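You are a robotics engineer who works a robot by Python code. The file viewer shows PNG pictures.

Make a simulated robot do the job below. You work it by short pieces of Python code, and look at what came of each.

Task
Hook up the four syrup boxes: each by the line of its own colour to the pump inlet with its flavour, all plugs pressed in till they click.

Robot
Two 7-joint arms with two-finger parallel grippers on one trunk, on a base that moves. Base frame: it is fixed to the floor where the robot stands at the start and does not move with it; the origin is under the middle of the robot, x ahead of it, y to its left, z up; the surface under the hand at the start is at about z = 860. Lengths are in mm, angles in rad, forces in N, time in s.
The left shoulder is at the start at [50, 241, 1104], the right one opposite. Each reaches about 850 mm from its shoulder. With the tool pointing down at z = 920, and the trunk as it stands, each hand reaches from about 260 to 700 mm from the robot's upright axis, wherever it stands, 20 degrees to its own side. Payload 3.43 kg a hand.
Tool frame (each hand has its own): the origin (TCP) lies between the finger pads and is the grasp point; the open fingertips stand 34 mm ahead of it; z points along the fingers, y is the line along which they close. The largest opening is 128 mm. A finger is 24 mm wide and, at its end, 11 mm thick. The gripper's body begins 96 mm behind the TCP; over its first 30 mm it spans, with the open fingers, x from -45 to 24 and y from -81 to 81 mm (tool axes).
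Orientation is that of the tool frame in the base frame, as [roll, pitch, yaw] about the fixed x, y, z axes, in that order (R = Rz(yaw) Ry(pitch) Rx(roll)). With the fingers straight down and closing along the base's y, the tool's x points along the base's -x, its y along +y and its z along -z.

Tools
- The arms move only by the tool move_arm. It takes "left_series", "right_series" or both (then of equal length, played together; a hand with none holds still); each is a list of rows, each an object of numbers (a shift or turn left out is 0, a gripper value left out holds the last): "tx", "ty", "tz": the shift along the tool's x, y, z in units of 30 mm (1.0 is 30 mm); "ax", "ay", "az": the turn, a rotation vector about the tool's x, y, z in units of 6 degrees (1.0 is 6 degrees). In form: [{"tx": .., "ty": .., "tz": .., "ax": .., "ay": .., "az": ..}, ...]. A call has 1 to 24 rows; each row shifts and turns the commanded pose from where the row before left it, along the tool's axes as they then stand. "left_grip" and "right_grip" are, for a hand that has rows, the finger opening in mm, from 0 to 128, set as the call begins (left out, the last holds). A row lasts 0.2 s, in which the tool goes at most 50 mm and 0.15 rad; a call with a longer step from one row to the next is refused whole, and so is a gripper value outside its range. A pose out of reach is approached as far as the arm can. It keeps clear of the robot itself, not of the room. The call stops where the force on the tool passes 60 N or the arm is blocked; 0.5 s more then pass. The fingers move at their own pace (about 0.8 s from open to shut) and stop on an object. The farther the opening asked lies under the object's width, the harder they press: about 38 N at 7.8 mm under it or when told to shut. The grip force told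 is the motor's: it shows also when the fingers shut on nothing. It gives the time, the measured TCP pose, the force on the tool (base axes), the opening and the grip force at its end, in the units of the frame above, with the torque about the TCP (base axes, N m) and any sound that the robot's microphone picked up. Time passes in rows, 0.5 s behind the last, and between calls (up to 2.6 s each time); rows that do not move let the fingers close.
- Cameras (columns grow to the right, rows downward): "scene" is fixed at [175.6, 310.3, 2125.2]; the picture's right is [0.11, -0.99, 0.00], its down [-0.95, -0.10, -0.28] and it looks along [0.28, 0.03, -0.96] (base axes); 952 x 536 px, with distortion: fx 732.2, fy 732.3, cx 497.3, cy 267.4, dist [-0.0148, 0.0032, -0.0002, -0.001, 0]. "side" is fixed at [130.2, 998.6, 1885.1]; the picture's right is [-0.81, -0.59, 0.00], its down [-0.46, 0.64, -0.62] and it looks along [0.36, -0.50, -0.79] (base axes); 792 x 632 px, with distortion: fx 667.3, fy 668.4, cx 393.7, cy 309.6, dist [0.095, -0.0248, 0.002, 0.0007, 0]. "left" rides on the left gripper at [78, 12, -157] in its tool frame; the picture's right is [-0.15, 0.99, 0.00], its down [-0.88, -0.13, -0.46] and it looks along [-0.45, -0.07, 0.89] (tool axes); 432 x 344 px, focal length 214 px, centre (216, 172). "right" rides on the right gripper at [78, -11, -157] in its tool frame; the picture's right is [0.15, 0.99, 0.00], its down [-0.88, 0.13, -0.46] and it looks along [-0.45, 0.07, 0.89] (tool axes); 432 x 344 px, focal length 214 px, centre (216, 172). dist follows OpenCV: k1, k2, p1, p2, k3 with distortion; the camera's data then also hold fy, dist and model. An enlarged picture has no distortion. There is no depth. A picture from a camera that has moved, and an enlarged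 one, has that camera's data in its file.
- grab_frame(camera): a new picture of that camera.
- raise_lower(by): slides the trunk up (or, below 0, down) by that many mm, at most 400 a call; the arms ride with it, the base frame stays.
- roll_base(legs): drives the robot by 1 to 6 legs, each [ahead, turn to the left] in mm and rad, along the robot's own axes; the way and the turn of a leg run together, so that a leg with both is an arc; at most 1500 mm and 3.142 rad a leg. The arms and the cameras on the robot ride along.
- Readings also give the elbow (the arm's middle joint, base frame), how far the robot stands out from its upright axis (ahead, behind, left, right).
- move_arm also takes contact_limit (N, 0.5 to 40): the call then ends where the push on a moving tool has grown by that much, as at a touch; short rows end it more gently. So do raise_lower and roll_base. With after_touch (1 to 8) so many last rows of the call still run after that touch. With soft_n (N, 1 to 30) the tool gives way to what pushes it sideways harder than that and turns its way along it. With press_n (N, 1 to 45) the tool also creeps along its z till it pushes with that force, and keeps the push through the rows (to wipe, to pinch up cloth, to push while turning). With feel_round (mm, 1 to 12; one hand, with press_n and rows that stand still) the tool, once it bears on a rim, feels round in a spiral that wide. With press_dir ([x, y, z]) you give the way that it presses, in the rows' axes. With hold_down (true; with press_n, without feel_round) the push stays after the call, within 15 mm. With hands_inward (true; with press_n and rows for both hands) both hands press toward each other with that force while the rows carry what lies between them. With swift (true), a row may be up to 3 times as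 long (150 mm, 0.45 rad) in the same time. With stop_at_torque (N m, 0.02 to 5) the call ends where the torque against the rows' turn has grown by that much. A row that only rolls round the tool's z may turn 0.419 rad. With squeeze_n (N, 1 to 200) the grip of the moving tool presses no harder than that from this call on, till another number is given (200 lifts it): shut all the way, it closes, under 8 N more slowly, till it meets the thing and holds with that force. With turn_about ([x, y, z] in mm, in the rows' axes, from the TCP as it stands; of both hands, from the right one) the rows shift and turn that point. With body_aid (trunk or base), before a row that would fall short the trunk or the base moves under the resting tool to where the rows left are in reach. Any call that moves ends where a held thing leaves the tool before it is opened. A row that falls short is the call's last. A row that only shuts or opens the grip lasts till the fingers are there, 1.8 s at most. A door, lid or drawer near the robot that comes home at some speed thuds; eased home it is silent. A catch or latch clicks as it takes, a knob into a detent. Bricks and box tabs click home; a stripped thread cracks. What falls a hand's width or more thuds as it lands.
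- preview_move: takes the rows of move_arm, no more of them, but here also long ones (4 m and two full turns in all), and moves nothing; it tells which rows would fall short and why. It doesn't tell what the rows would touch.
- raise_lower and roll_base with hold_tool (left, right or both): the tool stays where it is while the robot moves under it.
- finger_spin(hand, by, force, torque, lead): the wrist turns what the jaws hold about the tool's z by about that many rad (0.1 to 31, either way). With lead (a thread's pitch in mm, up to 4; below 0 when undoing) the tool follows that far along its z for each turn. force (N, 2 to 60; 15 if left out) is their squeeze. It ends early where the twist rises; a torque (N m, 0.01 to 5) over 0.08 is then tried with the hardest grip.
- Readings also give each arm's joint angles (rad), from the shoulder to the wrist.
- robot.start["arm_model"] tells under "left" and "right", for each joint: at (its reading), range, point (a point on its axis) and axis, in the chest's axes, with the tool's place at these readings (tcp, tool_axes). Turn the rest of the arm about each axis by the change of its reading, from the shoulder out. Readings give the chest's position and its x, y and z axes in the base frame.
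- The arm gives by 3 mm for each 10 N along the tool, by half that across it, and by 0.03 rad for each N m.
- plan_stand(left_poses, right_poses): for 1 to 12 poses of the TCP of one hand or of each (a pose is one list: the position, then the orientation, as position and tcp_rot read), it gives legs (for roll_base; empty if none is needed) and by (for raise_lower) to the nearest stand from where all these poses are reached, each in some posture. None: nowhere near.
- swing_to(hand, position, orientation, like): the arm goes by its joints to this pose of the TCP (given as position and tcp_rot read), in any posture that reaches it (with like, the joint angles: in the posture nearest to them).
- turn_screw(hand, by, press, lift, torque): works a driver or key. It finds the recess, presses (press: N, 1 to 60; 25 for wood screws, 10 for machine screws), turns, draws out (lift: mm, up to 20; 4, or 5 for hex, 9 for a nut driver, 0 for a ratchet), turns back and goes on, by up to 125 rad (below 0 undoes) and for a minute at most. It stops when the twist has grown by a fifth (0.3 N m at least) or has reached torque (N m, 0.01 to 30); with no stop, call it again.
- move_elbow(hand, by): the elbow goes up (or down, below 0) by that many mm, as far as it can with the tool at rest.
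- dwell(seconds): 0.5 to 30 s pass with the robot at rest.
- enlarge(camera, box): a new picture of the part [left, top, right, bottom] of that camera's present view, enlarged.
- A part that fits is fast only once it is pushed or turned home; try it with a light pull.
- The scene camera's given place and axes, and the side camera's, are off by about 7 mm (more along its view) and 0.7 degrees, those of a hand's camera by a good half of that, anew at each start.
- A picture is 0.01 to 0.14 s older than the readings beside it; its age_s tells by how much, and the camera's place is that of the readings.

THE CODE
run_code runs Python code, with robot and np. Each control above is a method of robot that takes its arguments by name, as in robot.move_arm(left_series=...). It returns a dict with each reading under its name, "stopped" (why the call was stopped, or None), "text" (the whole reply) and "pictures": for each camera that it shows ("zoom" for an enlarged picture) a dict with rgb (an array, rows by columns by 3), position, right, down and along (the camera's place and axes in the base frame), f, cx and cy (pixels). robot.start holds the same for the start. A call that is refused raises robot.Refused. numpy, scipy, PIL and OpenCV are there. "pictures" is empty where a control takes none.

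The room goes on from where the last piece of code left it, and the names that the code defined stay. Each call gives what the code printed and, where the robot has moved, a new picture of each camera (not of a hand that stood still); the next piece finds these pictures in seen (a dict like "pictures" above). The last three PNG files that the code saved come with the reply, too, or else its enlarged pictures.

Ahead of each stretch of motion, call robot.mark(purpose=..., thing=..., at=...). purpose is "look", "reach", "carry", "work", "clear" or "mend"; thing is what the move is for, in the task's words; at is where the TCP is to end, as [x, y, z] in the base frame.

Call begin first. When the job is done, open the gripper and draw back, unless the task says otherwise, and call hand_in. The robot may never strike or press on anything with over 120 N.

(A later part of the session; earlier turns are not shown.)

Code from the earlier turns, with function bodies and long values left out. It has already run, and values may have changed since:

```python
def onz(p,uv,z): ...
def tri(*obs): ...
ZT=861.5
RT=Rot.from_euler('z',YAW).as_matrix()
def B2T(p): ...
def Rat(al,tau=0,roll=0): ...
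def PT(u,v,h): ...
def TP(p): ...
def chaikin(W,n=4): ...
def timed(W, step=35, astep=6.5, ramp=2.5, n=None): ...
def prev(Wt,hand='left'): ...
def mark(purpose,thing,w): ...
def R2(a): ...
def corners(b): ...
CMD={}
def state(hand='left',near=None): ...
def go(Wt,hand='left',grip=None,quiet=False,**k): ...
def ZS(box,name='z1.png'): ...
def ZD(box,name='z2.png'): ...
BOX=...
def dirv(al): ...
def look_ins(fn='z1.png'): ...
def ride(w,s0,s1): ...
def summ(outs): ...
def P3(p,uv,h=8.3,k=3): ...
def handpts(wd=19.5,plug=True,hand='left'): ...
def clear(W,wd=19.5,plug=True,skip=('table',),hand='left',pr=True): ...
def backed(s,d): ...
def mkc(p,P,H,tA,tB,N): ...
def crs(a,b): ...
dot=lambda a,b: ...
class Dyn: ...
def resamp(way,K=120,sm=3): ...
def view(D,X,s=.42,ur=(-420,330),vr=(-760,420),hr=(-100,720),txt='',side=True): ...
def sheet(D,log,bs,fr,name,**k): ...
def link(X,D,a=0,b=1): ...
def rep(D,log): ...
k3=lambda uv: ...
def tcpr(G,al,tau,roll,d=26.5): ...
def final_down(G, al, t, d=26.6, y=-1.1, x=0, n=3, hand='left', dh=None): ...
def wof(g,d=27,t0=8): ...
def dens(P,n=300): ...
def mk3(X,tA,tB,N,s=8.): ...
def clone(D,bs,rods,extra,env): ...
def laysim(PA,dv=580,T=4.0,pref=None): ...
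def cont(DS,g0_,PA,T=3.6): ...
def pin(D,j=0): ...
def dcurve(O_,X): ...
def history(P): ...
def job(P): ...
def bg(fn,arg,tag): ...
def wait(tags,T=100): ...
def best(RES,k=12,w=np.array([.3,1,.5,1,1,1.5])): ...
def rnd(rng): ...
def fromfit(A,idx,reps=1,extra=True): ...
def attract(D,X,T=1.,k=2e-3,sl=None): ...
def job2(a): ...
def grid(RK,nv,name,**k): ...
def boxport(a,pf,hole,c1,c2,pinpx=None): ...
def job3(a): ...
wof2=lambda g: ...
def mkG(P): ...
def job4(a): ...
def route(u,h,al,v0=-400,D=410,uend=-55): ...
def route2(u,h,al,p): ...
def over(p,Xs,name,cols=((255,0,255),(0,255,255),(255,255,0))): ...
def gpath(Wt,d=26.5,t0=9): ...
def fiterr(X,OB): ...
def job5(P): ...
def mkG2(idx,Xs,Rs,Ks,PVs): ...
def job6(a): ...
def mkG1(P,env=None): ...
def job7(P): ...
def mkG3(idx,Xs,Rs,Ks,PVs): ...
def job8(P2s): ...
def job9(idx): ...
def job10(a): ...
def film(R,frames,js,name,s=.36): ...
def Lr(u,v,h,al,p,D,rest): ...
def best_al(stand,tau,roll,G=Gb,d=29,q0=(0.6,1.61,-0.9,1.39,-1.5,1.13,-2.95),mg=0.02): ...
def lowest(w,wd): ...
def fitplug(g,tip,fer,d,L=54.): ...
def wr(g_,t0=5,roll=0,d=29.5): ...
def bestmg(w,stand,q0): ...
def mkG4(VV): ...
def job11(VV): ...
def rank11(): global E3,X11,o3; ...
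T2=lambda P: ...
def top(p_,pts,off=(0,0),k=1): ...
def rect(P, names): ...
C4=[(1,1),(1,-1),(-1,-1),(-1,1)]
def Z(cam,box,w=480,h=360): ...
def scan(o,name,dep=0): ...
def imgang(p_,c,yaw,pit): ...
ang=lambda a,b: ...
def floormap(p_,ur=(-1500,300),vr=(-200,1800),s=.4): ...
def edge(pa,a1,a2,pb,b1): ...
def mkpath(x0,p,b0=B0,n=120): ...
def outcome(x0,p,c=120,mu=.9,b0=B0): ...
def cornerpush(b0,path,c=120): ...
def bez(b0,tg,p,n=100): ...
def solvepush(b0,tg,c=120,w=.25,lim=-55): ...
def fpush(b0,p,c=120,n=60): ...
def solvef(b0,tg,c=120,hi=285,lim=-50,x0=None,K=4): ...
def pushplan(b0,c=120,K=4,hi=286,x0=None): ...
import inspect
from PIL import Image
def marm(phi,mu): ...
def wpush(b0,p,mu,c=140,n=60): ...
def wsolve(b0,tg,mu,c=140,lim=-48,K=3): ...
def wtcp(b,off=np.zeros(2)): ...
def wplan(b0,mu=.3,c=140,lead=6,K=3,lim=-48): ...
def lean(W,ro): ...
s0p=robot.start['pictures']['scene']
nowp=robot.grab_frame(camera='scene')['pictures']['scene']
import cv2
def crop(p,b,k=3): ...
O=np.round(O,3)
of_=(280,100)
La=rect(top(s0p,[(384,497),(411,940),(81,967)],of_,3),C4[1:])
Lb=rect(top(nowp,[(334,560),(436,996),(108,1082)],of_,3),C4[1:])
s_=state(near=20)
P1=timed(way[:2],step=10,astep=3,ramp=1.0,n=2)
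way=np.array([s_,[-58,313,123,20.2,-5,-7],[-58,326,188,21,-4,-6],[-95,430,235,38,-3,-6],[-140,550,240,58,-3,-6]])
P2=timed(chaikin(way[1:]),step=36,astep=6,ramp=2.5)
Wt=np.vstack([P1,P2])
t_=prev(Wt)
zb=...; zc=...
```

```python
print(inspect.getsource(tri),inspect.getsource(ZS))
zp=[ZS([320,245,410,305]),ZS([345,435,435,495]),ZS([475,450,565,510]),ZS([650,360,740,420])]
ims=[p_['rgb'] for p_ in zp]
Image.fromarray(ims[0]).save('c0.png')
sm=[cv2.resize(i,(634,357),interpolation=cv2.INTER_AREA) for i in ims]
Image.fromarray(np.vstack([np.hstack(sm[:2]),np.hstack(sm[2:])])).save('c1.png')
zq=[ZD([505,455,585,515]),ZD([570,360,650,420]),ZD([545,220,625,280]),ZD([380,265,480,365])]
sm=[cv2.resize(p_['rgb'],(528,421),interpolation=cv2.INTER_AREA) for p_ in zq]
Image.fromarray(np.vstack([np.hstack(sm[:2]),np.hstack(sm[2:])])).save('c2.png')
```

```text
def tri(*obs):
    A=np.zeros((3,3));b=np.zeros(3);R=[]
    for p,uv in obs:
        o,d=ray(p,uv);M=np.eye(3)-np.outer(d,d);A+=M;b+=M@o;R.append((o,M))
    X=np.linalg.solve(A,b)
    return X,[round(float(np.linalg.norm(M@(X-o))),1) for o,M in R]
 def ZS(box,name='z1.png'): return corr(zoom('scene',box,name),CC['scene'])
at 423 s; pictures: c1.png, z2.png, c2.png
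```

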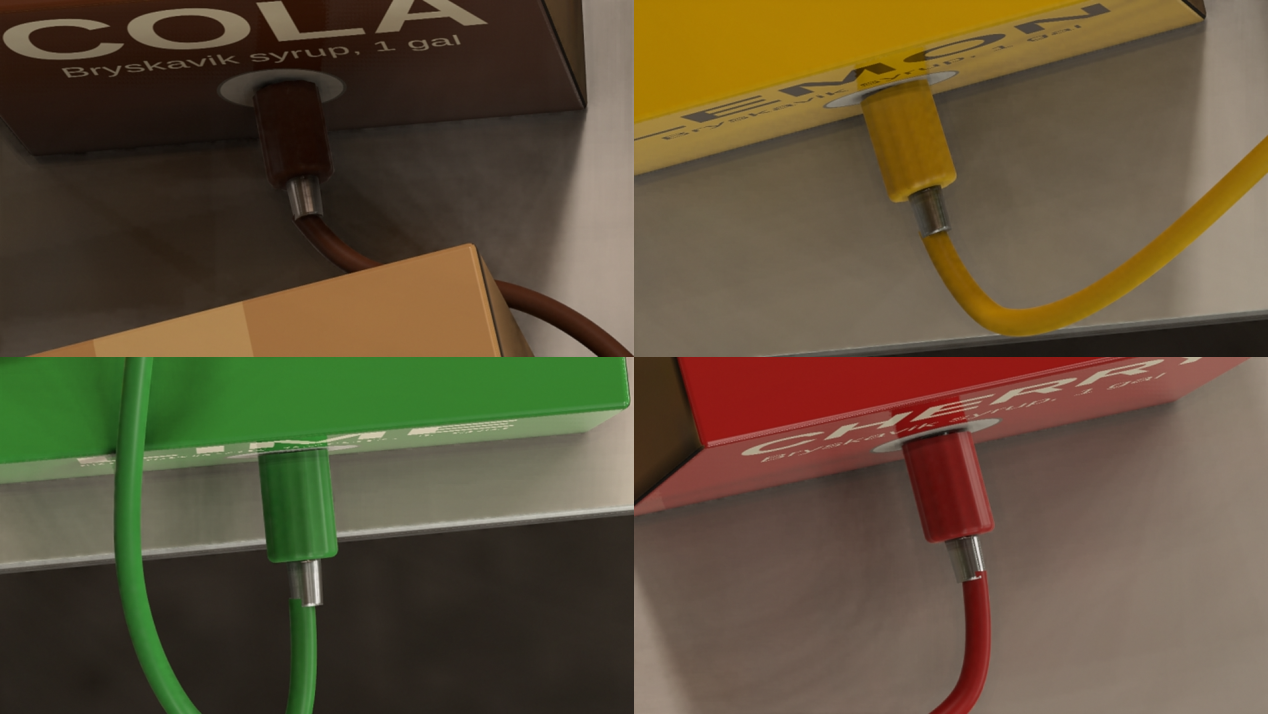

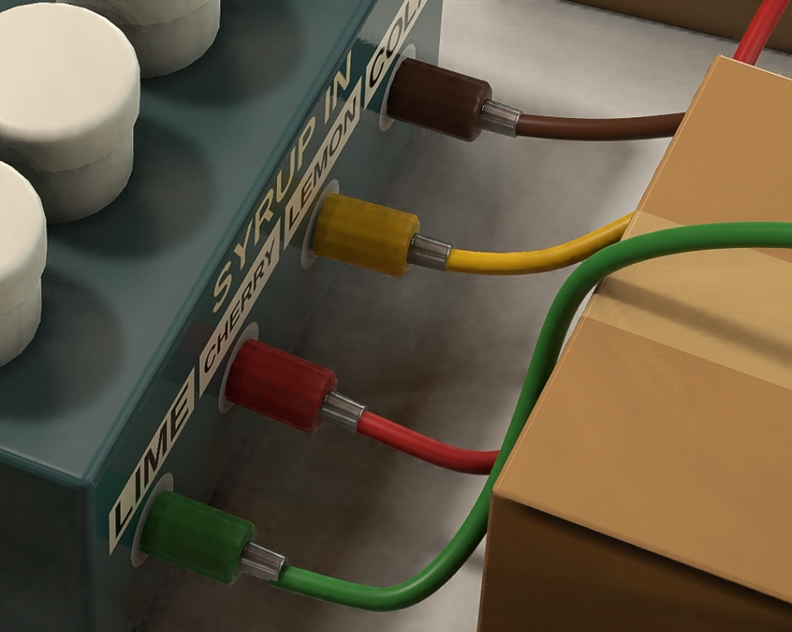

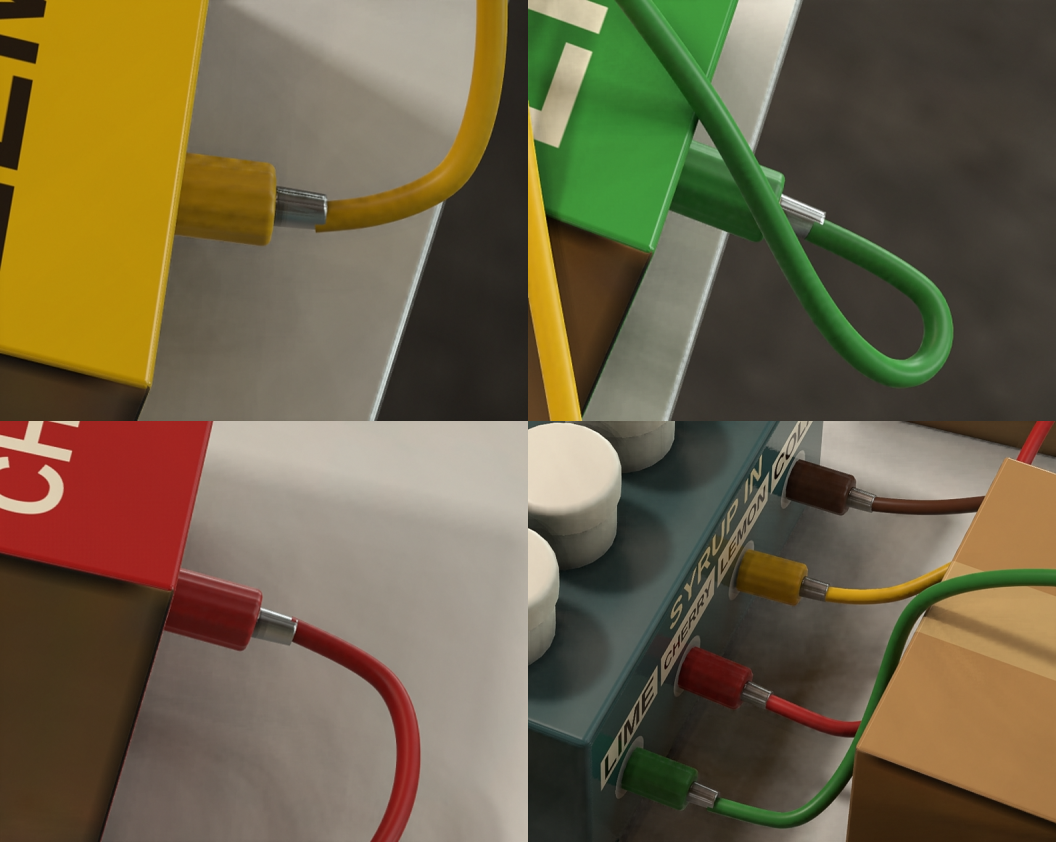

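```python
def pl(n,a,b,ra,rb,ea,eb):
    r_,e1=tri((a,ra),(b,rb)); e_,e2=tri((a,ea),(b,eb)); d=TP(e_)-TP(r_)
    print(n,np.round(TP(r_),1),np.round(TP(e_),1),'out',round(-d[0],1),'lean v/h',np.round(np.degrees(np.arctan2(d[1:],-d[0])),1),e1,e2)
pl('brown@COLA',zp[0],zc,(423,134),(245,293),(462,321),(452,338))
pl('yellow inlet',zb,zq[3],(565,137),(321,223),(589,258),(450,258))
pl('red inlet',zb,zq[3],(367,154),(239,368),(371,279),(360,418))
pl('green inlet',zb,zq[3],(170,173),(153,520),(179,297),(284,570))
pl('brown inlet',zb,zq[3],(760,120),(397,90),(776,240),(519,124))
```

```text
brown@COLA [ 28.3 253.3  44.2] [-11.9 246.5  46.6] out 40.2 lean v/h [-9.5  3.4] [0.2, 0.2] [0.3, 0.3]
yellow inlet [ -2.7 -32.3  44.9] [-42.5 -35.5  45.7] out 39.7 lean v/h [-4.7  1.2] [0.1, 0.1] [0.9, 0.9]
red inlet [-2.7 27.9 44.7] [-42.1  30.1  45. ] out 39.4 lean v/h [3.2 0.4] [0.2, 0.2] [0.2, 0.2]
green inlet [-2.9 87.7 44.6] [-42.9  87.8  44.7] out 40.0 lean v/h [0.2 0.2] [0.0, 0.0] [0.8, 0.8]
brown inlet [ -2.4 -91.8  43.6] [-42.2 -91.8  47.2] out 39.8 lean v/h [-0.1  5.1] [0.2, 0.2] [0.7, 0.7]
at 423 s; pictures: none, as the robot has not moved
```

```python
g0=ZD([305,385,395,450])['rgb'].astype(float)
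r=robot.dwell(seconds=4); print(r['text'][-300:])
g1=ZD([305,385,395,450])['rgb'].astype(float)
a_=cv2.cvtColor(g0.astype(np.uint8),cv2.COLOR_RGB2GRAY).astype(np.float32); b_=cv2.cvtColor(g1.astype(np.uint8),cv2.COLOR_RGB2GRAY).astype(np.float32)
for nm,(y0,y1,x0,x1) in dict(ferrule=(280,385,360,480),text=(330,470,20,200)).items():
    print(nm,cv2.phaseCorrelate(a_[y0:y1,x0:x1],b_[y0:y1,x0:x1],cv2.createHanningWindow((x1-x0,y1-y0),cv2.CV_32F)))
from scipy.optimize import minimize
def sdbox(X,b):
    l=(X-b[:2])@R2(np.radians(b[2])); q=np.abs(l)-[120,85]; return np.linalg.norm(np.maximum(q,0),axis=1)+np.minimum(q.max(1),0)
def hose(port,yaw,lem,kr,end=(-225,98),N=30):
    def shape(x):
        a0=np.radians(180+yaw)+x[0]; p0=np.array(port)-5*np.array([np.cos(np.radians(180+yaw)),np.sin(np.radians(180+yaw))])+45*np.array([np.cos(a0),np.sin(a0)])
        a=a0+np.cumsum(x[2:]); return np.vstack([p0,p0+np.cumsum(x[1]*10*np.c_[np.cos(a),np.sin(a)],0)])
    E=lambda x:100*(kr*x[0]**2+(x[2:]**2).sum()/(x[1]*10))+0.02*x[1]*N/10
    def fine(x):
        S=shape(x); return np.vstack([S,(S[1:]+S[:-1])/2,S[1:]*.25+S[:-1]*.75,S[1:]*.75+S[:-1]*.25])
    x0=np.r_[.1,1.05,np.r_[[.4]*4,[0]*2,[-.12]*8,[0]*(N-14)]]
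    s=minimize(E,x0,method='SLSQP',constraints=[dict(type='ineq',fun=lambda x:sdbox(fine(x),np.array(lem))-3.5),dict(type='eq',fun=lambda x:shape(x)[-1]-end)],bounds=[(-.5,.5),(.8,1.15)]+[(-1,1)]*N,options=dict(maxiter=300))
    return round(np.degrees(s.x[0]),1),s.success
LN=(-181.2,250.7,9.8)
for kr in (.15,.2,.25): print(kr,'now',hose((28,253),0,LN,kr),'mid',hose((28,253),0,(-184,266.7,15.5),kr),'free',hose((28,253),0,(-185,299,27.3),kr))
```

```text
.012, -0.881]
right_elbow: [-728.1, 835.9, 1339.0]
trunk travel left (down, up): [-372.0, 29.0]
robot x, y, heading: [-242.0, 1032.4, -1.345]
stands out: [356.0, 280.0, 595.0, 588.0]
chest position: [-240.9, 1035.9, 1200.4]
chest axes: [[0.2233, -0.9747, 0.0], [0.9747, 0.2233, 0.0], [0.0, 0.0, 1.0]]
ferrule ((-0.01634208264916026, -0.14798306864730648), 0.925692273510827)
text ((-0.0006535413497488207, -0.025647458117276756), 0.9687182472075945)
0.15 now (np.float64(17.9), True) mid (np.float64(16.7), True) free (np.float64(2.5), True)
0.2 now (np.float64(12.7), True) mid (np.float64(14.5), True) free (np.float64(1.9), True)
0.25 now (np.float64(10.8), True) mid (np.float64(12.5), True) free (np.float64(1.5), True)
at 427 s; pictures: scene, side, z2.png
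```

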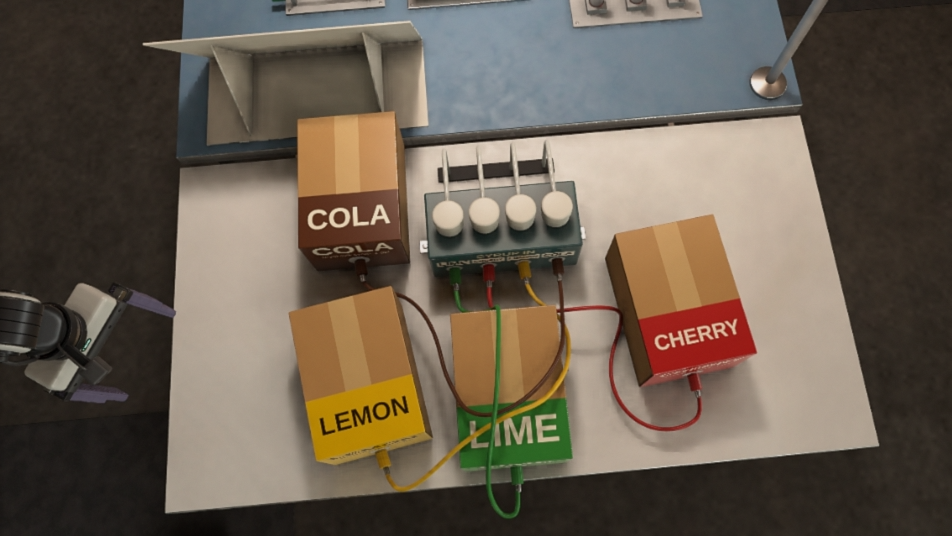

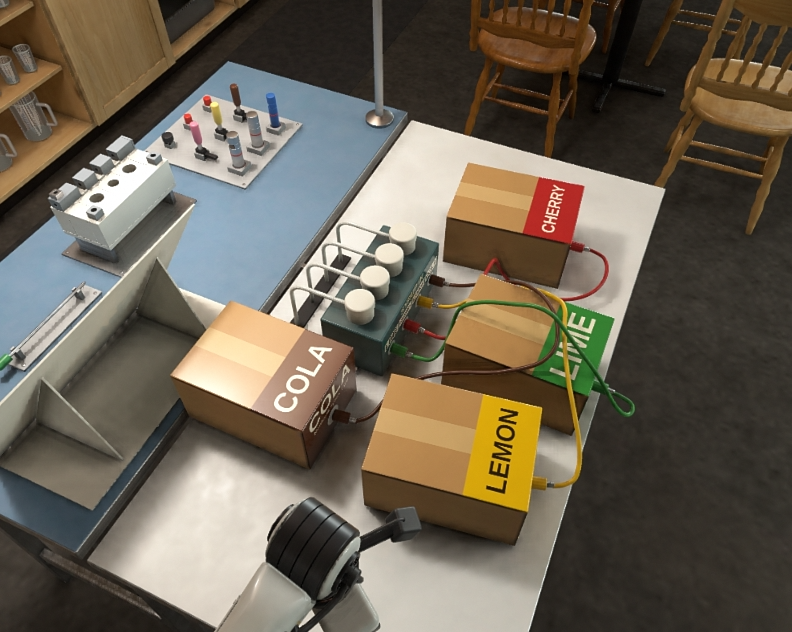

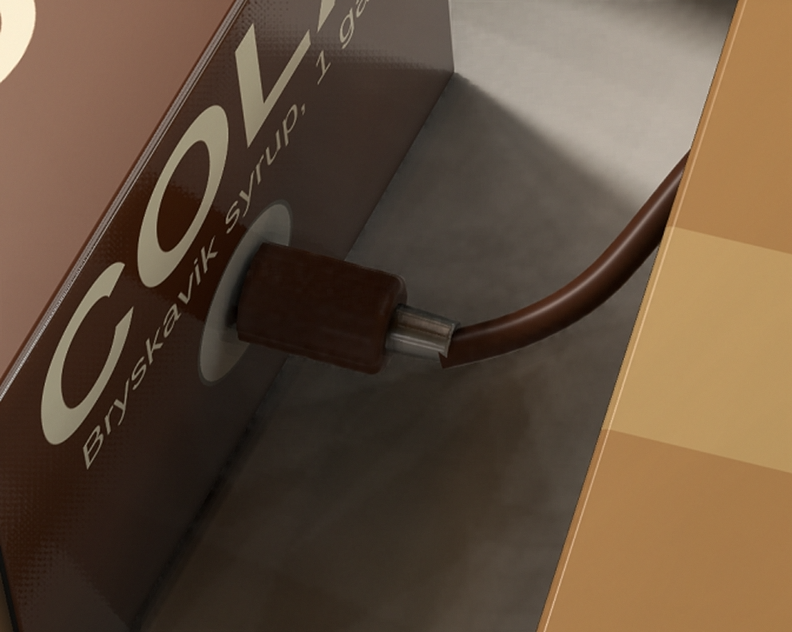

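```python
kr=.28
for nm,port,yaw,lem in [('now',(28,253),0,LN),('cola only',(28,229),5,LN),('both a',(28,229),5,(-171,272,18)),('both b',(28,229),5,(-173,270,17)),('both c',(28,233),4,(-171,272,18)),('both d',(28,233),4,(-168,275,19)),('lemon -10',(28,253),0,(-181,251,-10)),('half',(28,229),5,(-176,261,14))]:
    print(nm,hose(port,yaw,lem,kr),'lemon off',round(np.hypot(lem[0]+135.5,lem[1]-243),1),np.round(corners(np.r_[lem[:2],np.radians(lem[2])])['BR']))
pr_=robot.grab_frame(camera='right')['pictures']['right']; pl_=robot.grab_frame(camera='left')['pictures']['left']
Image.fromarray(np.hstack([cv2.resize(np.clip((p_['rgb']/255.)**.6*255,0,255).astype(np.uint8),None,fx=1.6,fy=1.6,interpolation=cv2.INTER_CUBIC) for p_ in (pl_,pr_)])).save('h.png')
print(np.round(TP(pr_['position'])),np.round(np.array(pr_['along'])@RT,2))
zk=ZS([385,170,475,275])
```

```text
now (np.float64(8.1), True) lemon off 46.3 [-48. 187.]
cola only (np.float64(9.8), True) lemon off 46.3 [-48. 187.]
both a (np.float64(1.1), True) lemon off 45.8 [-31. 228.]
both b (np.float64(1.6), True) lemon off 46.2 [-33. 224.]
both c (np.float64(2.4), True) lemon off 45.8 [-31. 228.]
both d (np.float64(1.2), True) lemon off 45.6 [-27. 234.]
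lemon -10 (np.float64(6.0), True) lemon off 46.2 [-78. 146.]
half (np.float64(8.8), True) lemon off 44.3 [-39. 208.]
[-917.  560.  565.] [-0.3 -0.1 -0.9]
at 427 s; pictures: h.png, z1.png
```

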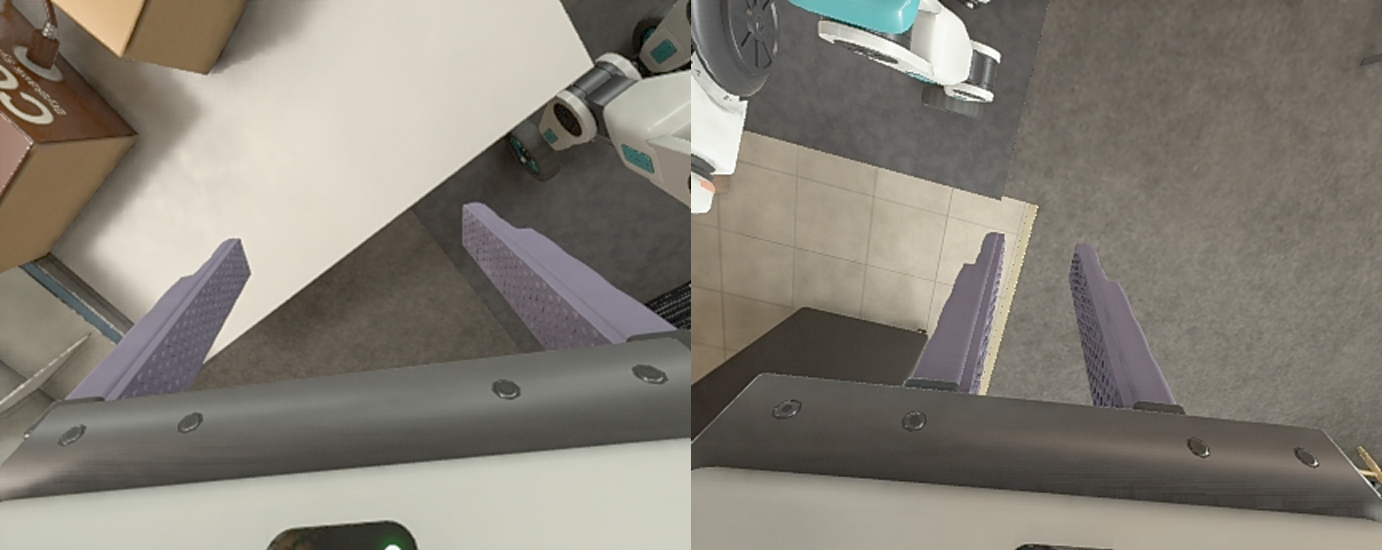

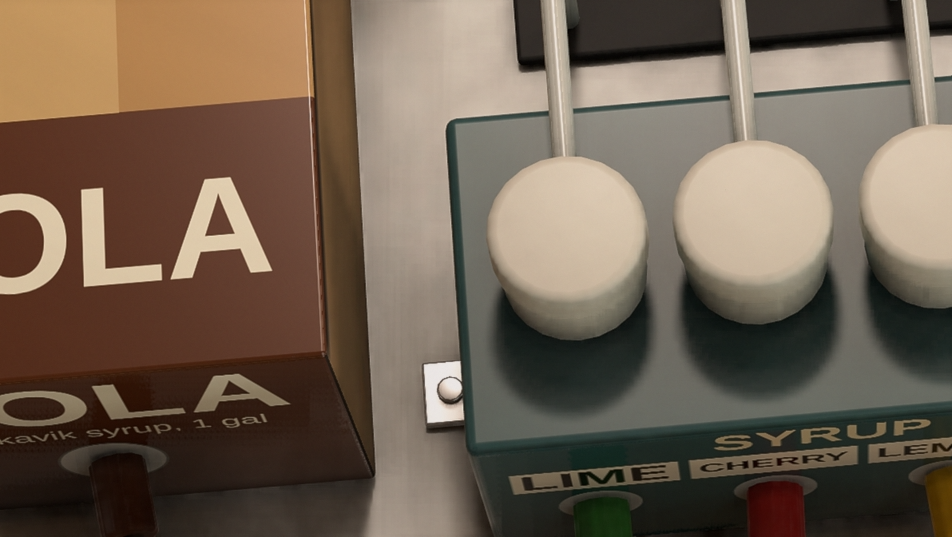

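```python
print('bracket',[np.round(TP(onz(zk,q,ZT+2)),1) for q in [(424,364),(428,426)]],'cola corner',np.round(TP(onz(zk,(375,476),ZT-1.5)),1), 'top corner',top(zk,[(324,351)]))
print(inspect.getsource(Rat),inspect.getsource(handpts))
BOX['lemon']=(*LN,120,85,-1.5,128)
def ppush(b0,pt,phi,L,c=140,n=30):
    b=np.array(b0,float); out=[b.copy()]
    for i in range(n):
        f=dirv(phi)[:2]*L/n; b[:2]+=R2(b[2])@f; b[2]+=(pt[0]*f[1]-pt[1]*f[0])/c**2; out.append(b.copy())
    return np.array(out)
bc=np.array([147.1,252.6,0.])
for c in (110,140):
  for pt,phi,L in [((-100,85),260,13),((-100,85),260,14.5),((-100,85),255,14)]:
    e=ppush(bc,pt,phi,L,c)[-1]; k_=corners(e); print(c,phi,L,np.round(e[:2],1),round(np.degrees(e[2]),1),'port',np.round(e[:2]+R2(e[2])@[-120,0],1),'FR',np.round(k_['FR'],1),'BR',np.round(k_['BR'],1),'contact move',np.round(e[:2]+R2(e[2])@pt-bc[:2]-pt,1))
def attip(tip,al,ta,ro,loc=(12,0,34)):
    R=Rat(al,ta,ro); return np.array([*TP(PT(*tip)-R@np.array(loc,float)),al,ta,ro])
s_=state(near=60)
for al,ta in [(90,-35),(110,-35),(110,-45),(90,-45)]:
    w=attip((44,338-30,75),al,ta,0); print(al,ta,np.round(w),prev(np.array([(s_+w)/2,w]))[:120])
bl=np.array([LN[0],LN[1],np.radians(LN[2])])
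A_=bl[:2]+R2(bl[2])@[96,-85-10]
for ta,ro in [(-5,-15),(-5,-20),(5,-15),(5,-20),(12,-15),(12,-20)]:
    w=attip((*A_,105),-5,ta,ro,(12,-62,34)); w2=attip((*A_,105),-5,ta,ro,(12,62,34)); w=w if w[1]>w2[1] else w2
    print(ta,ro,np.round(w),prev(np.array([(s_+w)/2,w]))[:110]); clear([w,w],124,plug=False)
```

```text
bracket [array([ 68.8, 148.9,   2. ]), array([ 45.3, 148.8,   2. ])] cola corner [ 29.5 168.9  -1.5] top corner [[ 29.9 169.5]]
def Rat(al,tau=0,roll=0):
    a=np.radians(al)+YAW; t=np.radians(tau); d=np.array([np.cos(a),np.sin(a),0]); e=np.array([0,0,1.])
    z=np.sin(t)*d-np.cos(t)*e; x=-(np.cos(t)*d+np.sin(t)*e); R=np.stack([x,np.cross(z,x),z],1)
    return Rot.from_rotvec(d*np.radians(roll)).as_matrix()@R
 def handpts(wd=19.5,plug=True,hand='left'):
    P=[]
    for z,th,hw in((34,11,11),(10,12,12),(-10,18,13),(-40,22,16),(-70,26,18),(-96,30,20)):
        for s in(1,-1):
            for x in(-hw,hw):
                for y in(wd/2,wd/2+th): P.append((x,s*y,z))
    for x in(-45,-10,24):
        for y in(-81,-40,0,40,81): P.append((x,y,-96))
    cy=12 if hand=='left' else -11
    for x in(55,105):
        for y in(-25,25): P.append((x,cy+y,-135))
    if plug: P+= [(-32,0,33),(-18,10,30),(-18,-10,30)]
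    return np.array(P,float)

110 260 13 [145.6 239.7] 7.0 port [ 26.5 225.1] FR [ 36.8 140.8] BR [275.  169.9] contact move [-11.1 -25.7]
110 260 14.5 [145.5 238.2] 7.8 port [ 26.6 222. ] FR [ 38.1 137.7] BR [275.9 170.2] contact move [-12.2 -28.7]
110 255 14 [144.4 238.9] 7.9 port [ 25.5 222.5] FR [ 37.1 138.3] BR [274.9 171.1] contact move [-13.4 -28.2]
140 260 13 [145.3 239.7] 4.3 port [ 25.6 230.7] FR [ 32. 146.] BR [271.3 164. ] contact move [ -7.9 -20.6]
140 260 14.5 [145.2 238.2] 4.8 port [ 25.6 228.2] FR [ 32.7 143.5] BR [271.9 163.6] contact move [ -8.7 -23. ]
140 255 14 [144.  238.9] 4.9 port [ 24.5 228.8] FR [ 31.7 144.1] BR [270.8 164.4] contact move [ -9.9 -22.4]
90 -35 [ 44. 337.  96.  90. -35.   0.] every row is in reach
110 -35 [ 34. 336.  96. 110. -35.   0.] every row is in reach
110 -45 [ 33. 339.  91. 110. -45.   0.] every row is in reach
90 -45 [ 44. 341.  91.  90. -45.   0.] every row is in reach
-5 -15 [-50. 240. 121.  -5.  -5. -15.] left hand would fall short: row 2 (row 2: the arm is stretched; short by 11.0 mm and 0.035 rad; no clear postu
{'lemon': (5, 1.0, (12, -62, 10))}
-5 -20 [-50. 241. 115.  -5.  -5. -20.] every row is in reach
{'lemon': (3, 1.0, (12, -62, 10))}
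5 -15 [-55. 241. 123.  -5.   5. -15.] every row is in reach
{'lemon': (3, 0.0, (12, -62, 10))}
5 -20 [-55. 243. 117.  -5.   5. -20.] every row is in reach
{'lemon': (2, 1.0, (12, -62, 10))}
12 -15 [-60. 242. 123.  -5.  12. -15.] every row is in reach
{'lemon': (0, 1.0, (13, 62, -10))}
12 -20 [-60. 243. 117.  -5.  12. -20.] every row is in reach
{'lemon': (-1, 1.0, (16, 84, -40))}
at 427 s; pictures: scene, side
```

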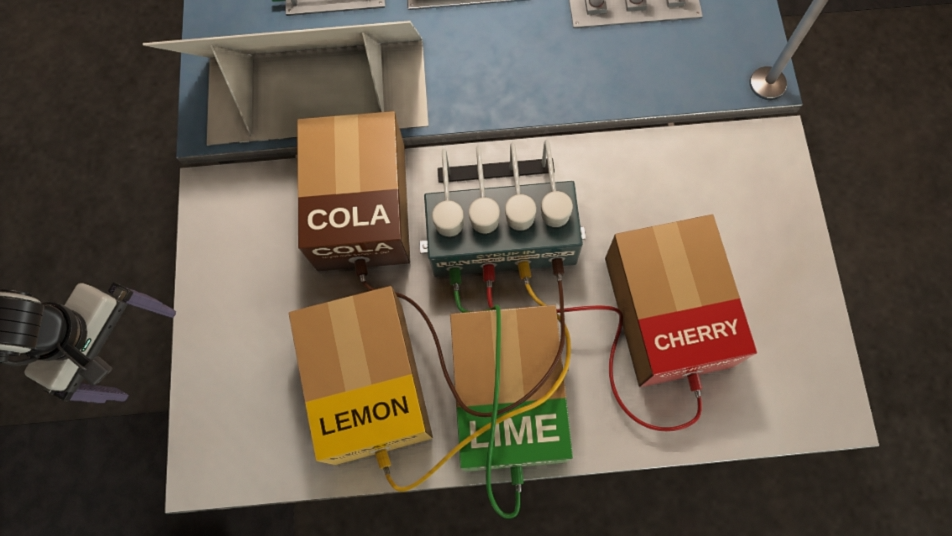

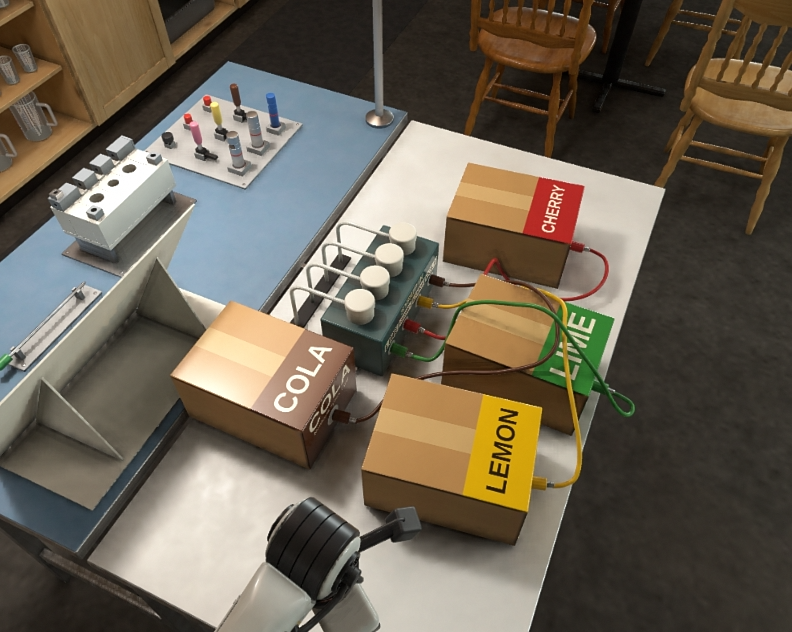

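```python
BOX['cola']=(148.5,253.5,0,120,85,-1.5,128)
LO=(0,-73,34); dv=np.array([-.33,-.944,0])
ct=np.array([54,338.7,90.])
pA=attip(ct-dv*16,0,0,-18,LO); pB=attip(ct+dv*21,0,0,-18,LO)
s_=state(near=60)
mid=np.array([(s_[0]+pA[0])/2+25,(s_[1]+pA[1])/2+15,165,24,-1,-13])
R1=timed(chaikin(np.array([s_,mid,pA])),step=36,astep=6.5,ramp=2.3)
R2_=timed([pA,pB],step=8,astep=3,ramp=1.4)
Wt=np.vstack([R1,R2_]); print(len(Wt),np.round(pA),np.round(pB)); clear(R1,124,plug=False); clear([attip(ct,0,0,-18,LO)]*2,124,plug=False)
t_=prev(Wt); print(t_)
if 'every row' in t_:
    mark('mend','COLA box, shift so its brown line runs straight',Wt[-1]); r=go(Wt)
    zk=ZS([330,170,475,305])
```

```text
19 [ 59. 434. 100.   0.   0. -18.] [ 47. 399. 100.   0.   0. -18.]
{'cola': (15, 11.0, (-11, -73, 34))}
{'cola': (0, 0.0, (-11, -73, 34))}
every row is in reach
left meas [ 48.4 407.3 101.3   0.5  -0.  -17.3] aim [ 47.1 398.8  99.8   0.    0.  -18. ] F [-1.8 17.7  3.9] T [-0.08, -0.02, 0.12] w 122.2 gf 0.0 q [0.97, 1.42, -0.88, 1.01, -1.56, 1.34, -2.04]
t 431.1 stopped None {} base [-242.0, 1032.4, -1.345] chest [-240.5, 1038.3, 1200.2]
at 431 s; pictures: scene, left, side, z1.png
```

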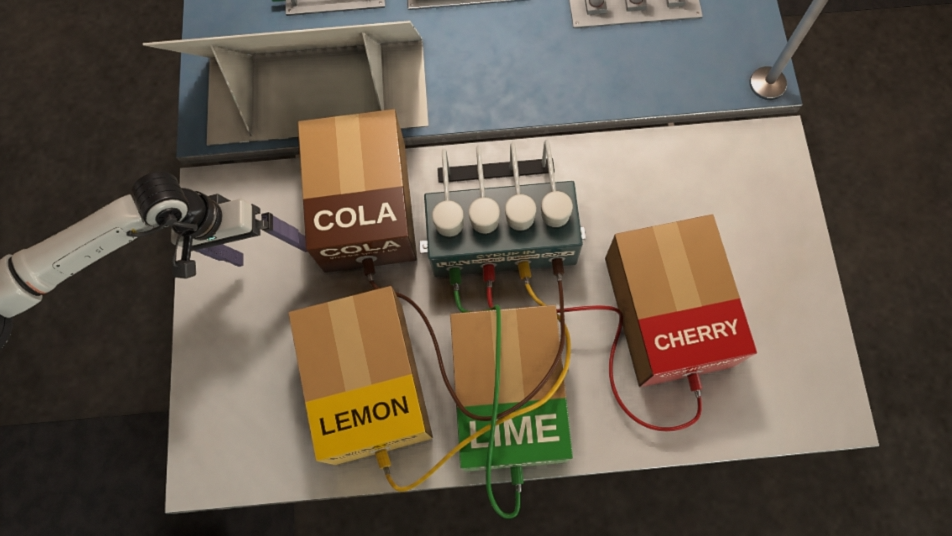

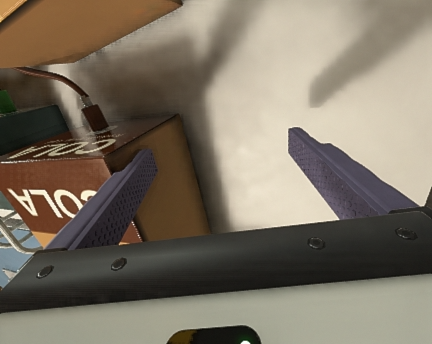

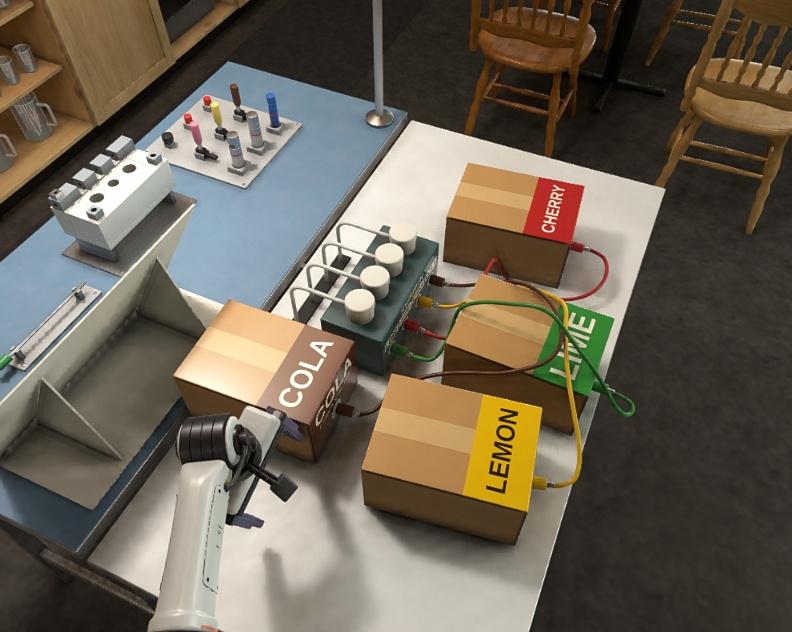

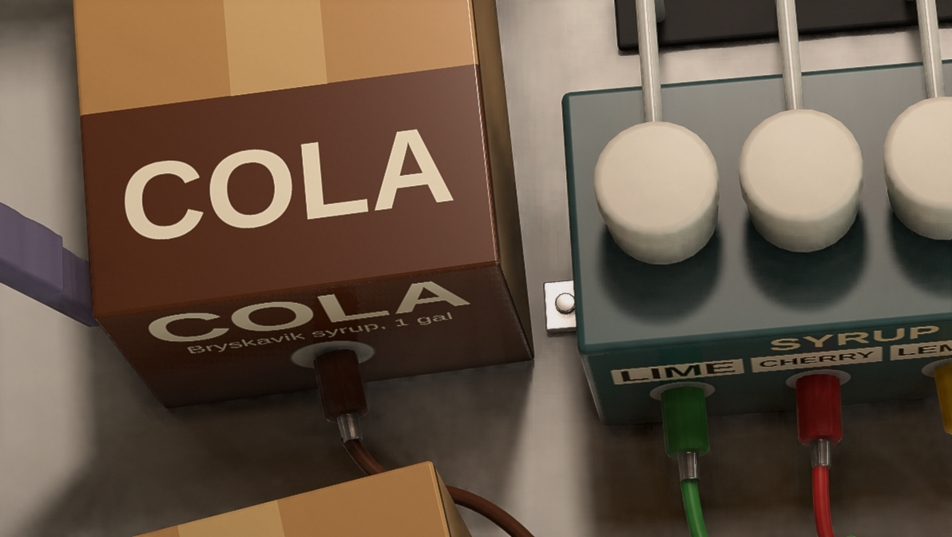

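```python
cf=TP(onz(zk,(534,359),ZT-1.5)); cl=TP(onz(zk,(170,407),ZT-1.5)); print(np.round(cf,1),np.round(cl,1),'yaw',np.degrees(np.arctan2(cf[0]-cl[0],cl[1]-cf[1])),'bracket',np.round(TP(onz(zk,(548,331),ZT+2)),1))
print('ring',np.round(TP(onz(zk,(333,354),ZT+44.2)),1),'ferrule',np.round(TP(onz(zk,(350,440),ZT+46.5)),1), top(zk,[(498,262),(95,316)]))
for lem in [(-171,272,18),(-172,274,19),(-170,275,19.5),(-175,274,18)]:
    print(lem,hose((27,235),3.6,lem,.28),hose((27,241),2.4,lem,.28),round(np.hypot(lem[0]+135.5,lem[1]-243),1))
```

```text
[ 33.7 156.2  -1.5] [ 26.  322.7  -1.5] yaw 2.6477197622817825 bracket [ 45.4 148.7   2. ]
ring [ 28.7 240.2  44.2] ferrule [-12.3 233.8  46.5] [[ 33.5 156.4]
 [ 25.2 323.6]]
(-171, 272, 18) (np.float64(4.2), True) (np.float64(9.5), True) 45.8
(-172, 274, 19) (np.float64(1.8), True) (np.float64(6.2), True) 47.9
(-170, 275, 19.5) (np.float64(1.4), True) (np.float64(5.1), True) 47.1
(-175, 274, 18) (np.float64(2.2), True) (np.float64(6.7), True) 50.2
at 431 s; pictures: none, as the robot has not moved
```

```python
BOX['cola']=(147.3,242.3,3.9,119,84,-1.5,128)
def dside(w,b,wd=124):
    P=handpts(wd,False); P=np.vstack([P]+[P[:40]*(1-t)+P[8:48]*t for t in (.2,.4,.6,.8)]); X=TP(PT(*w[:3])+P@Rat(*w[3:6]).T)
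    l=np.c_[(X[:,:2]-b[:2])@R2(b[2]),X[:,2]-63.25]; q=np.abs(l)-[119.5,84.5,64.75]; d=np.linalg.norm(np.maximum(q,0),axis=1)+np.minimum(q.max(1),0)
    m=P[:,1]<0; return round(d[m].min(),1),np.round(l[m][d[m].argmin()]),round(d[~m].min(),1)
def hook(b,off=(0,0),x=96):
    q=b[:2]+R2(b[2])@(np.array([x,-84.5])+off); return attip((*q,128),np.degrees(b[2])-18,0,-18,(12,-62,12))
wh=hook(bl); wp=hook(bl,(0,-10)); print(np.round(wh,1),dside(wh,bl),np.round(wp,1),dside(wp,bl))
s_=state(near=0); pC=s_+[-2.9,-6,0,0,0,0]
way=np.array([pC+[0,15,2,0,0,0],[-18,412,116,-2,0,-18],[-18,300,120,-4,0,-18],[-19,wp[1]-4,wp[2],-7,0,-18],wp])
R1=timed([s_,pC],step=5,astep=3,ramp=1,n=2); Rb=timed([pC,way[0]],step=10,astep=3,ramp=1,n=2)
R3=timed(chaikin(way),step=26,astep=6,ramp=2.2); print(len(R1),len(Rb),len(R3))
clear(R3,124,plug=False); print([ (dside(w,bl)[0],dside(w,bl)[2]) for w in R3])
print(prev(np.vstack([R1,Rb,R3])))
ol=ppush(bl,(96,-85),50,24); print(np.round(ol[-1][:2],1),np.degrees(ol[-1][2]),np.round(corners(ol[-1])['BR']),np.round(hook(ol[-1],(4,6)),1))
BOX['lemon']=(*ol[-1][:2],np.degrees(ol[-1][2]),120,85,-1.5,128); clear([hook(ol[-1])]*2,124,plug=False,skip=('table','lemon')); BOX['lemon']=(*LN,120,85,-1.5,128)
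```

```text
[-51.4 244.1 120.3  -8.2   0.  -18. ] (np.float64(0.9), array([ 96., -85.,  62.]), np.float64(11.8)) [-49.7 234.2 120.3  -8.2   0.  -18. ] (np.float64(9.6), array([ 96., -94.,  67.]), np.float64(11.8))
2 2 12
{'pump': (34, 9.0, (-11, -73, 34)), 'cola': (8, 0.0, (-11, -73, 34)), 'lemon': (7, 8.5, (12, -62, 10))}
[(np.float64(98.7), np.float64(141.2)), (np.float64(81.8), np.float64(133.8)), (np.float64(56.4), np.float64(119.5)), (np.float64(39.3), np.float64(95.6)), (np.float64(31.5), np.float64(74.5)), (np.float64(26.5), np.float64(59.1)), (np.float64(21.3), np.float64(52.0)), (np.float64(15.7), np.float64(48.1)), (np.float64(11.4), np.float64(44.2)), (np.float64(13.6), np.float64(33.3)), (np.float64(11.4), np.float64(17.1)), (np.float64(9.6), np.float64(11.8))]
left hand would fall short: row 14 (row 14: the arm is stretched; short by 13.0 mm and 0.017 rad; another posture of the arm reaches the last pose; with body_aid the robot looks for a place from which the rows are in reach)
[-170.7  272.3] 18.79266941481841 [-30. 230.] [-39.7 293.  120.3   0.8   0.  -18. ]
{}
at 431 s; pictures: scene, side
```

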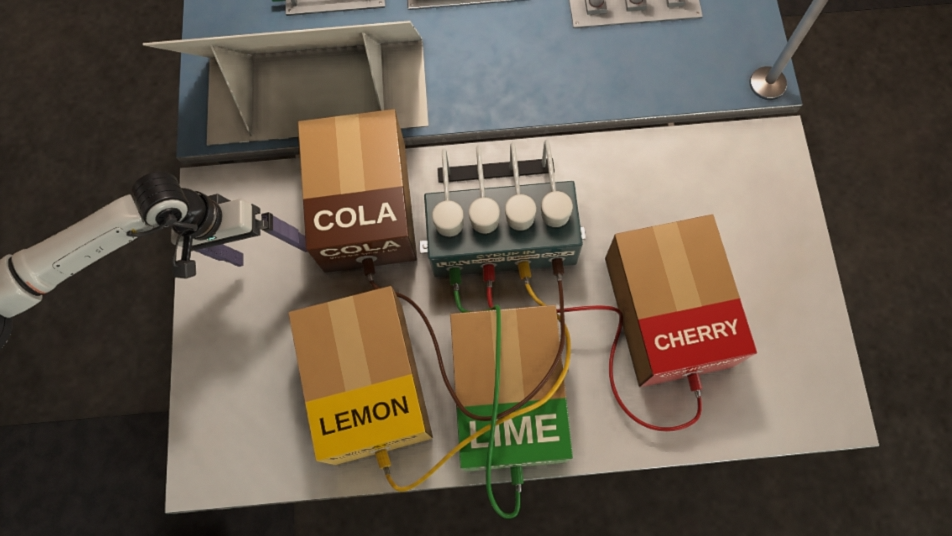

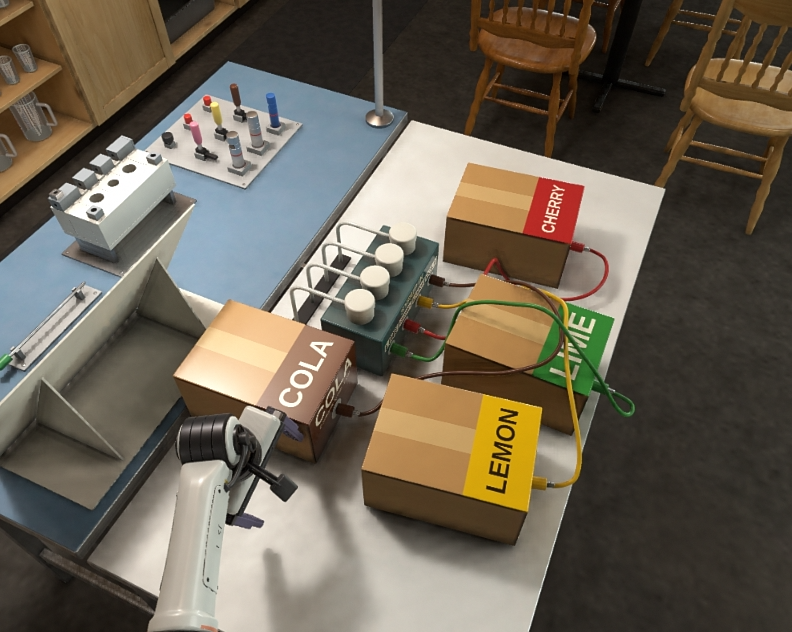

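```python
way=np.array([pC+[0,15,2,0,0,0],[-15,408,150,-3,0,-18],[-45,300,160,-7,0,-18],[wp[0],wp[1]-2,160,wp[3],0,-18],wp+[0,-1,0,0,0,0]])
R3=timed(chaikin(way),step=27,astep=6,ramp=2.2)
clear(R3,124,plug=False); print([(float(dside(w,bl)[0]),float(dside(w,bl)[2])) for w in R3])
Wt=np.vstack([R1,R1[-1:],Rb,R3]); t_=prev(Wt); print(len(Wt),t_)
if 'every row' in t_ and min(min(dside(w,bl)[0],dside(w,bl)[2]) for w in R3)>6:
    mark('mend','COLA box, shift so its brown line runs straight',pC); r=go(R1)
    mark('mend','LEMON box, ease it off the brown line',R3[-1]); r=go(np.vstack([Rb,R3]))
    zk=ZS([330,170,475,335])
```

```text
{'cola': (8, 0.0, (-11, -73, 34)), 'lemon': (10, 11.75, (12, -62, 10))}
[(99.9, 142.9), (86.1, 138.8), (65.1, 125.5), (44.6, 106.7), (30.7, 83.3), (22.0, 60.3), (17.1, 40.3), (17.8, 28.9), (18.7, 21.4), (17.5, 15.6), (17.4, 11.7), (12.4, 11.6), (10.6, 11.6)]
18 every row is in reach
left meas [ 45.3 399.8 100.4   0.5   0.2 -17.5] aim [ 44.2 392.8  99.8   0.    0.  -18. ] F [-1.5 19.8  3.1] T [-0.06, -0.02, 0.11] w 122.2 gf 0.1 q [0.98, 1.4, -0.88, 1.0, -1.58, 1.34, -2.03]
t 431.9 stopped None {} base [-242.0, 1032.4, -1.345] chest [-240.6, 1038.3, 1200.3]
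left meas [-51.9 232.1 119.6  -8.2  -0.1 -17.9] aim [-49.7 233.2 120.3  -8.2  -0.  -18. ] F [-0.1 -0.6 -0.3] T [0.0, 0.01, 0.02] w 124.4 gf 0.1 q [1.44, 0.78, -0.9, 0.37, -1.96, 1.43, -2.21]
t 435.3 stopped None {} base [-242.0, 1032.4, -1.345] chest [-241.5, 1035.1, 1202.3]
at 435 s; pictures: scene, left, side, z1.png
```

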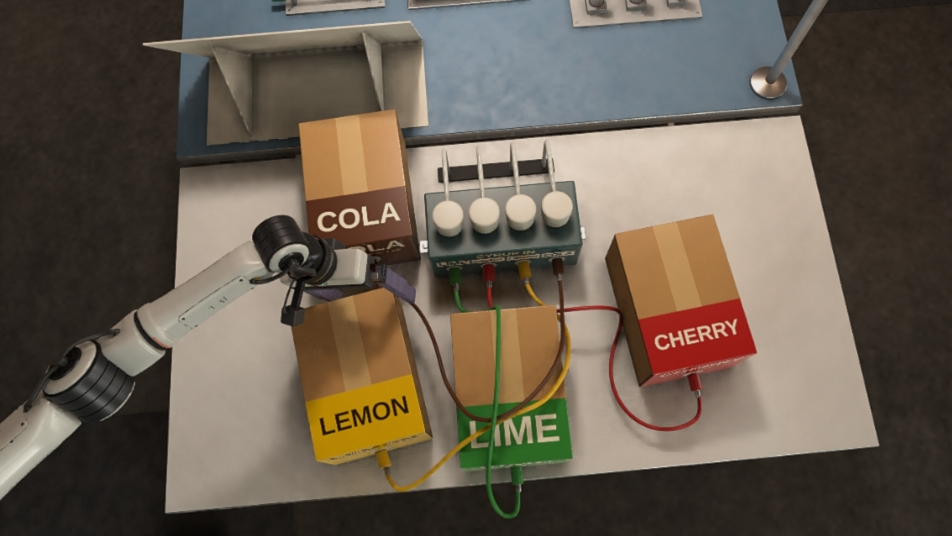

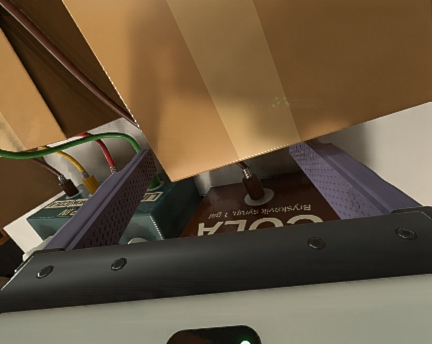

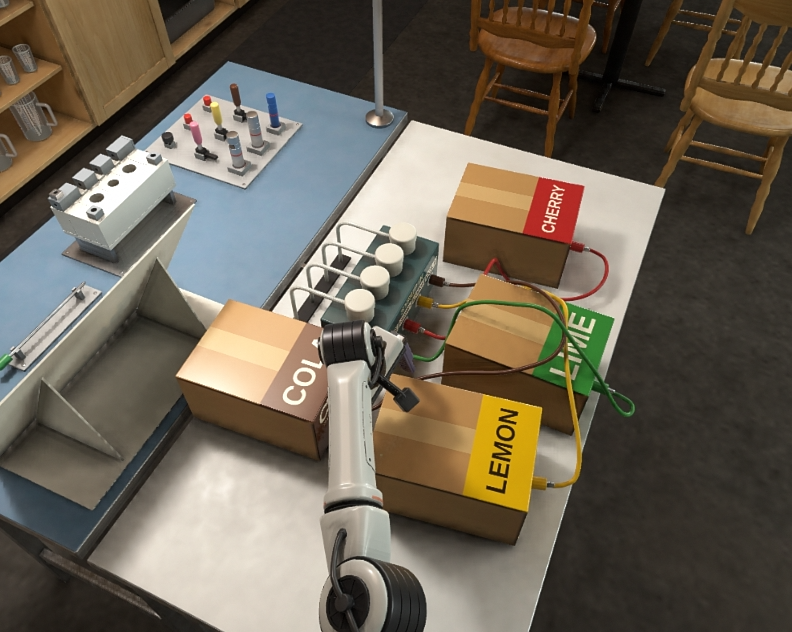

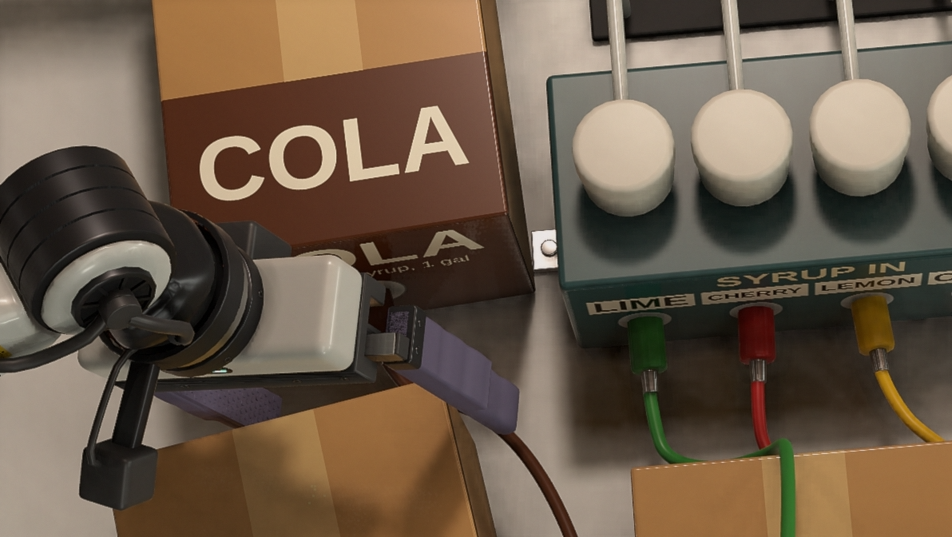

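```python
ol=ppush(bl,(96,-85),50,17.5)
wl=np.array([hook(b,(4,7)) for b in ol])
Wt=timed(np.vstack([state(near=0),hook(bl,(0,-1)),wl[4:]]),step=9,astep=3,ramp=1.8); t_=prev(Wt); print(len(Wt),t_,np.round(Wt[-1],1))
if 'every row' in t_:
    mark('mend','LEMON box, ease it off the brown line',Wt[-1]); r=go(Wt)
    print(np.round(np.r_[ol[-1][:2],np.degrees(ol[-1][2])],1))
    zs=ZS([250,255,470,480])
    zl=robot.enlarge(camera='left',box=[150,130,290,240]); Image.fromarray(zl['pictures']['zoom']['rgb']).resize((864,688),Image.BICUBIC).save('a2.png')
```

```text
8 every row is in reach [-41.7 282.4 120.3  -1.6   0.  -18. ]
left meas [-47.2 274.2 120.1  -2.1  -0.2 -18.7] aim [-41.7 282.4 120.3  -1.6  -0.  -18. ] F [ -1.4 -13.5   0. ] T [0.2, -0.08, 0.11] w 126.1 gf 6.7 q [1.21, 1.05, -0.84, 0.88, -1.87, 1.46, -1.9]
t 437.4 stopped None {} base [-242.0, 1032.4, -1.345] chest [-240.1, 1034.5, 1202.2]
[-173.3  266.3   16.4]
at 437 s; pictures: scene, left, side, z1.png, a2.png
```

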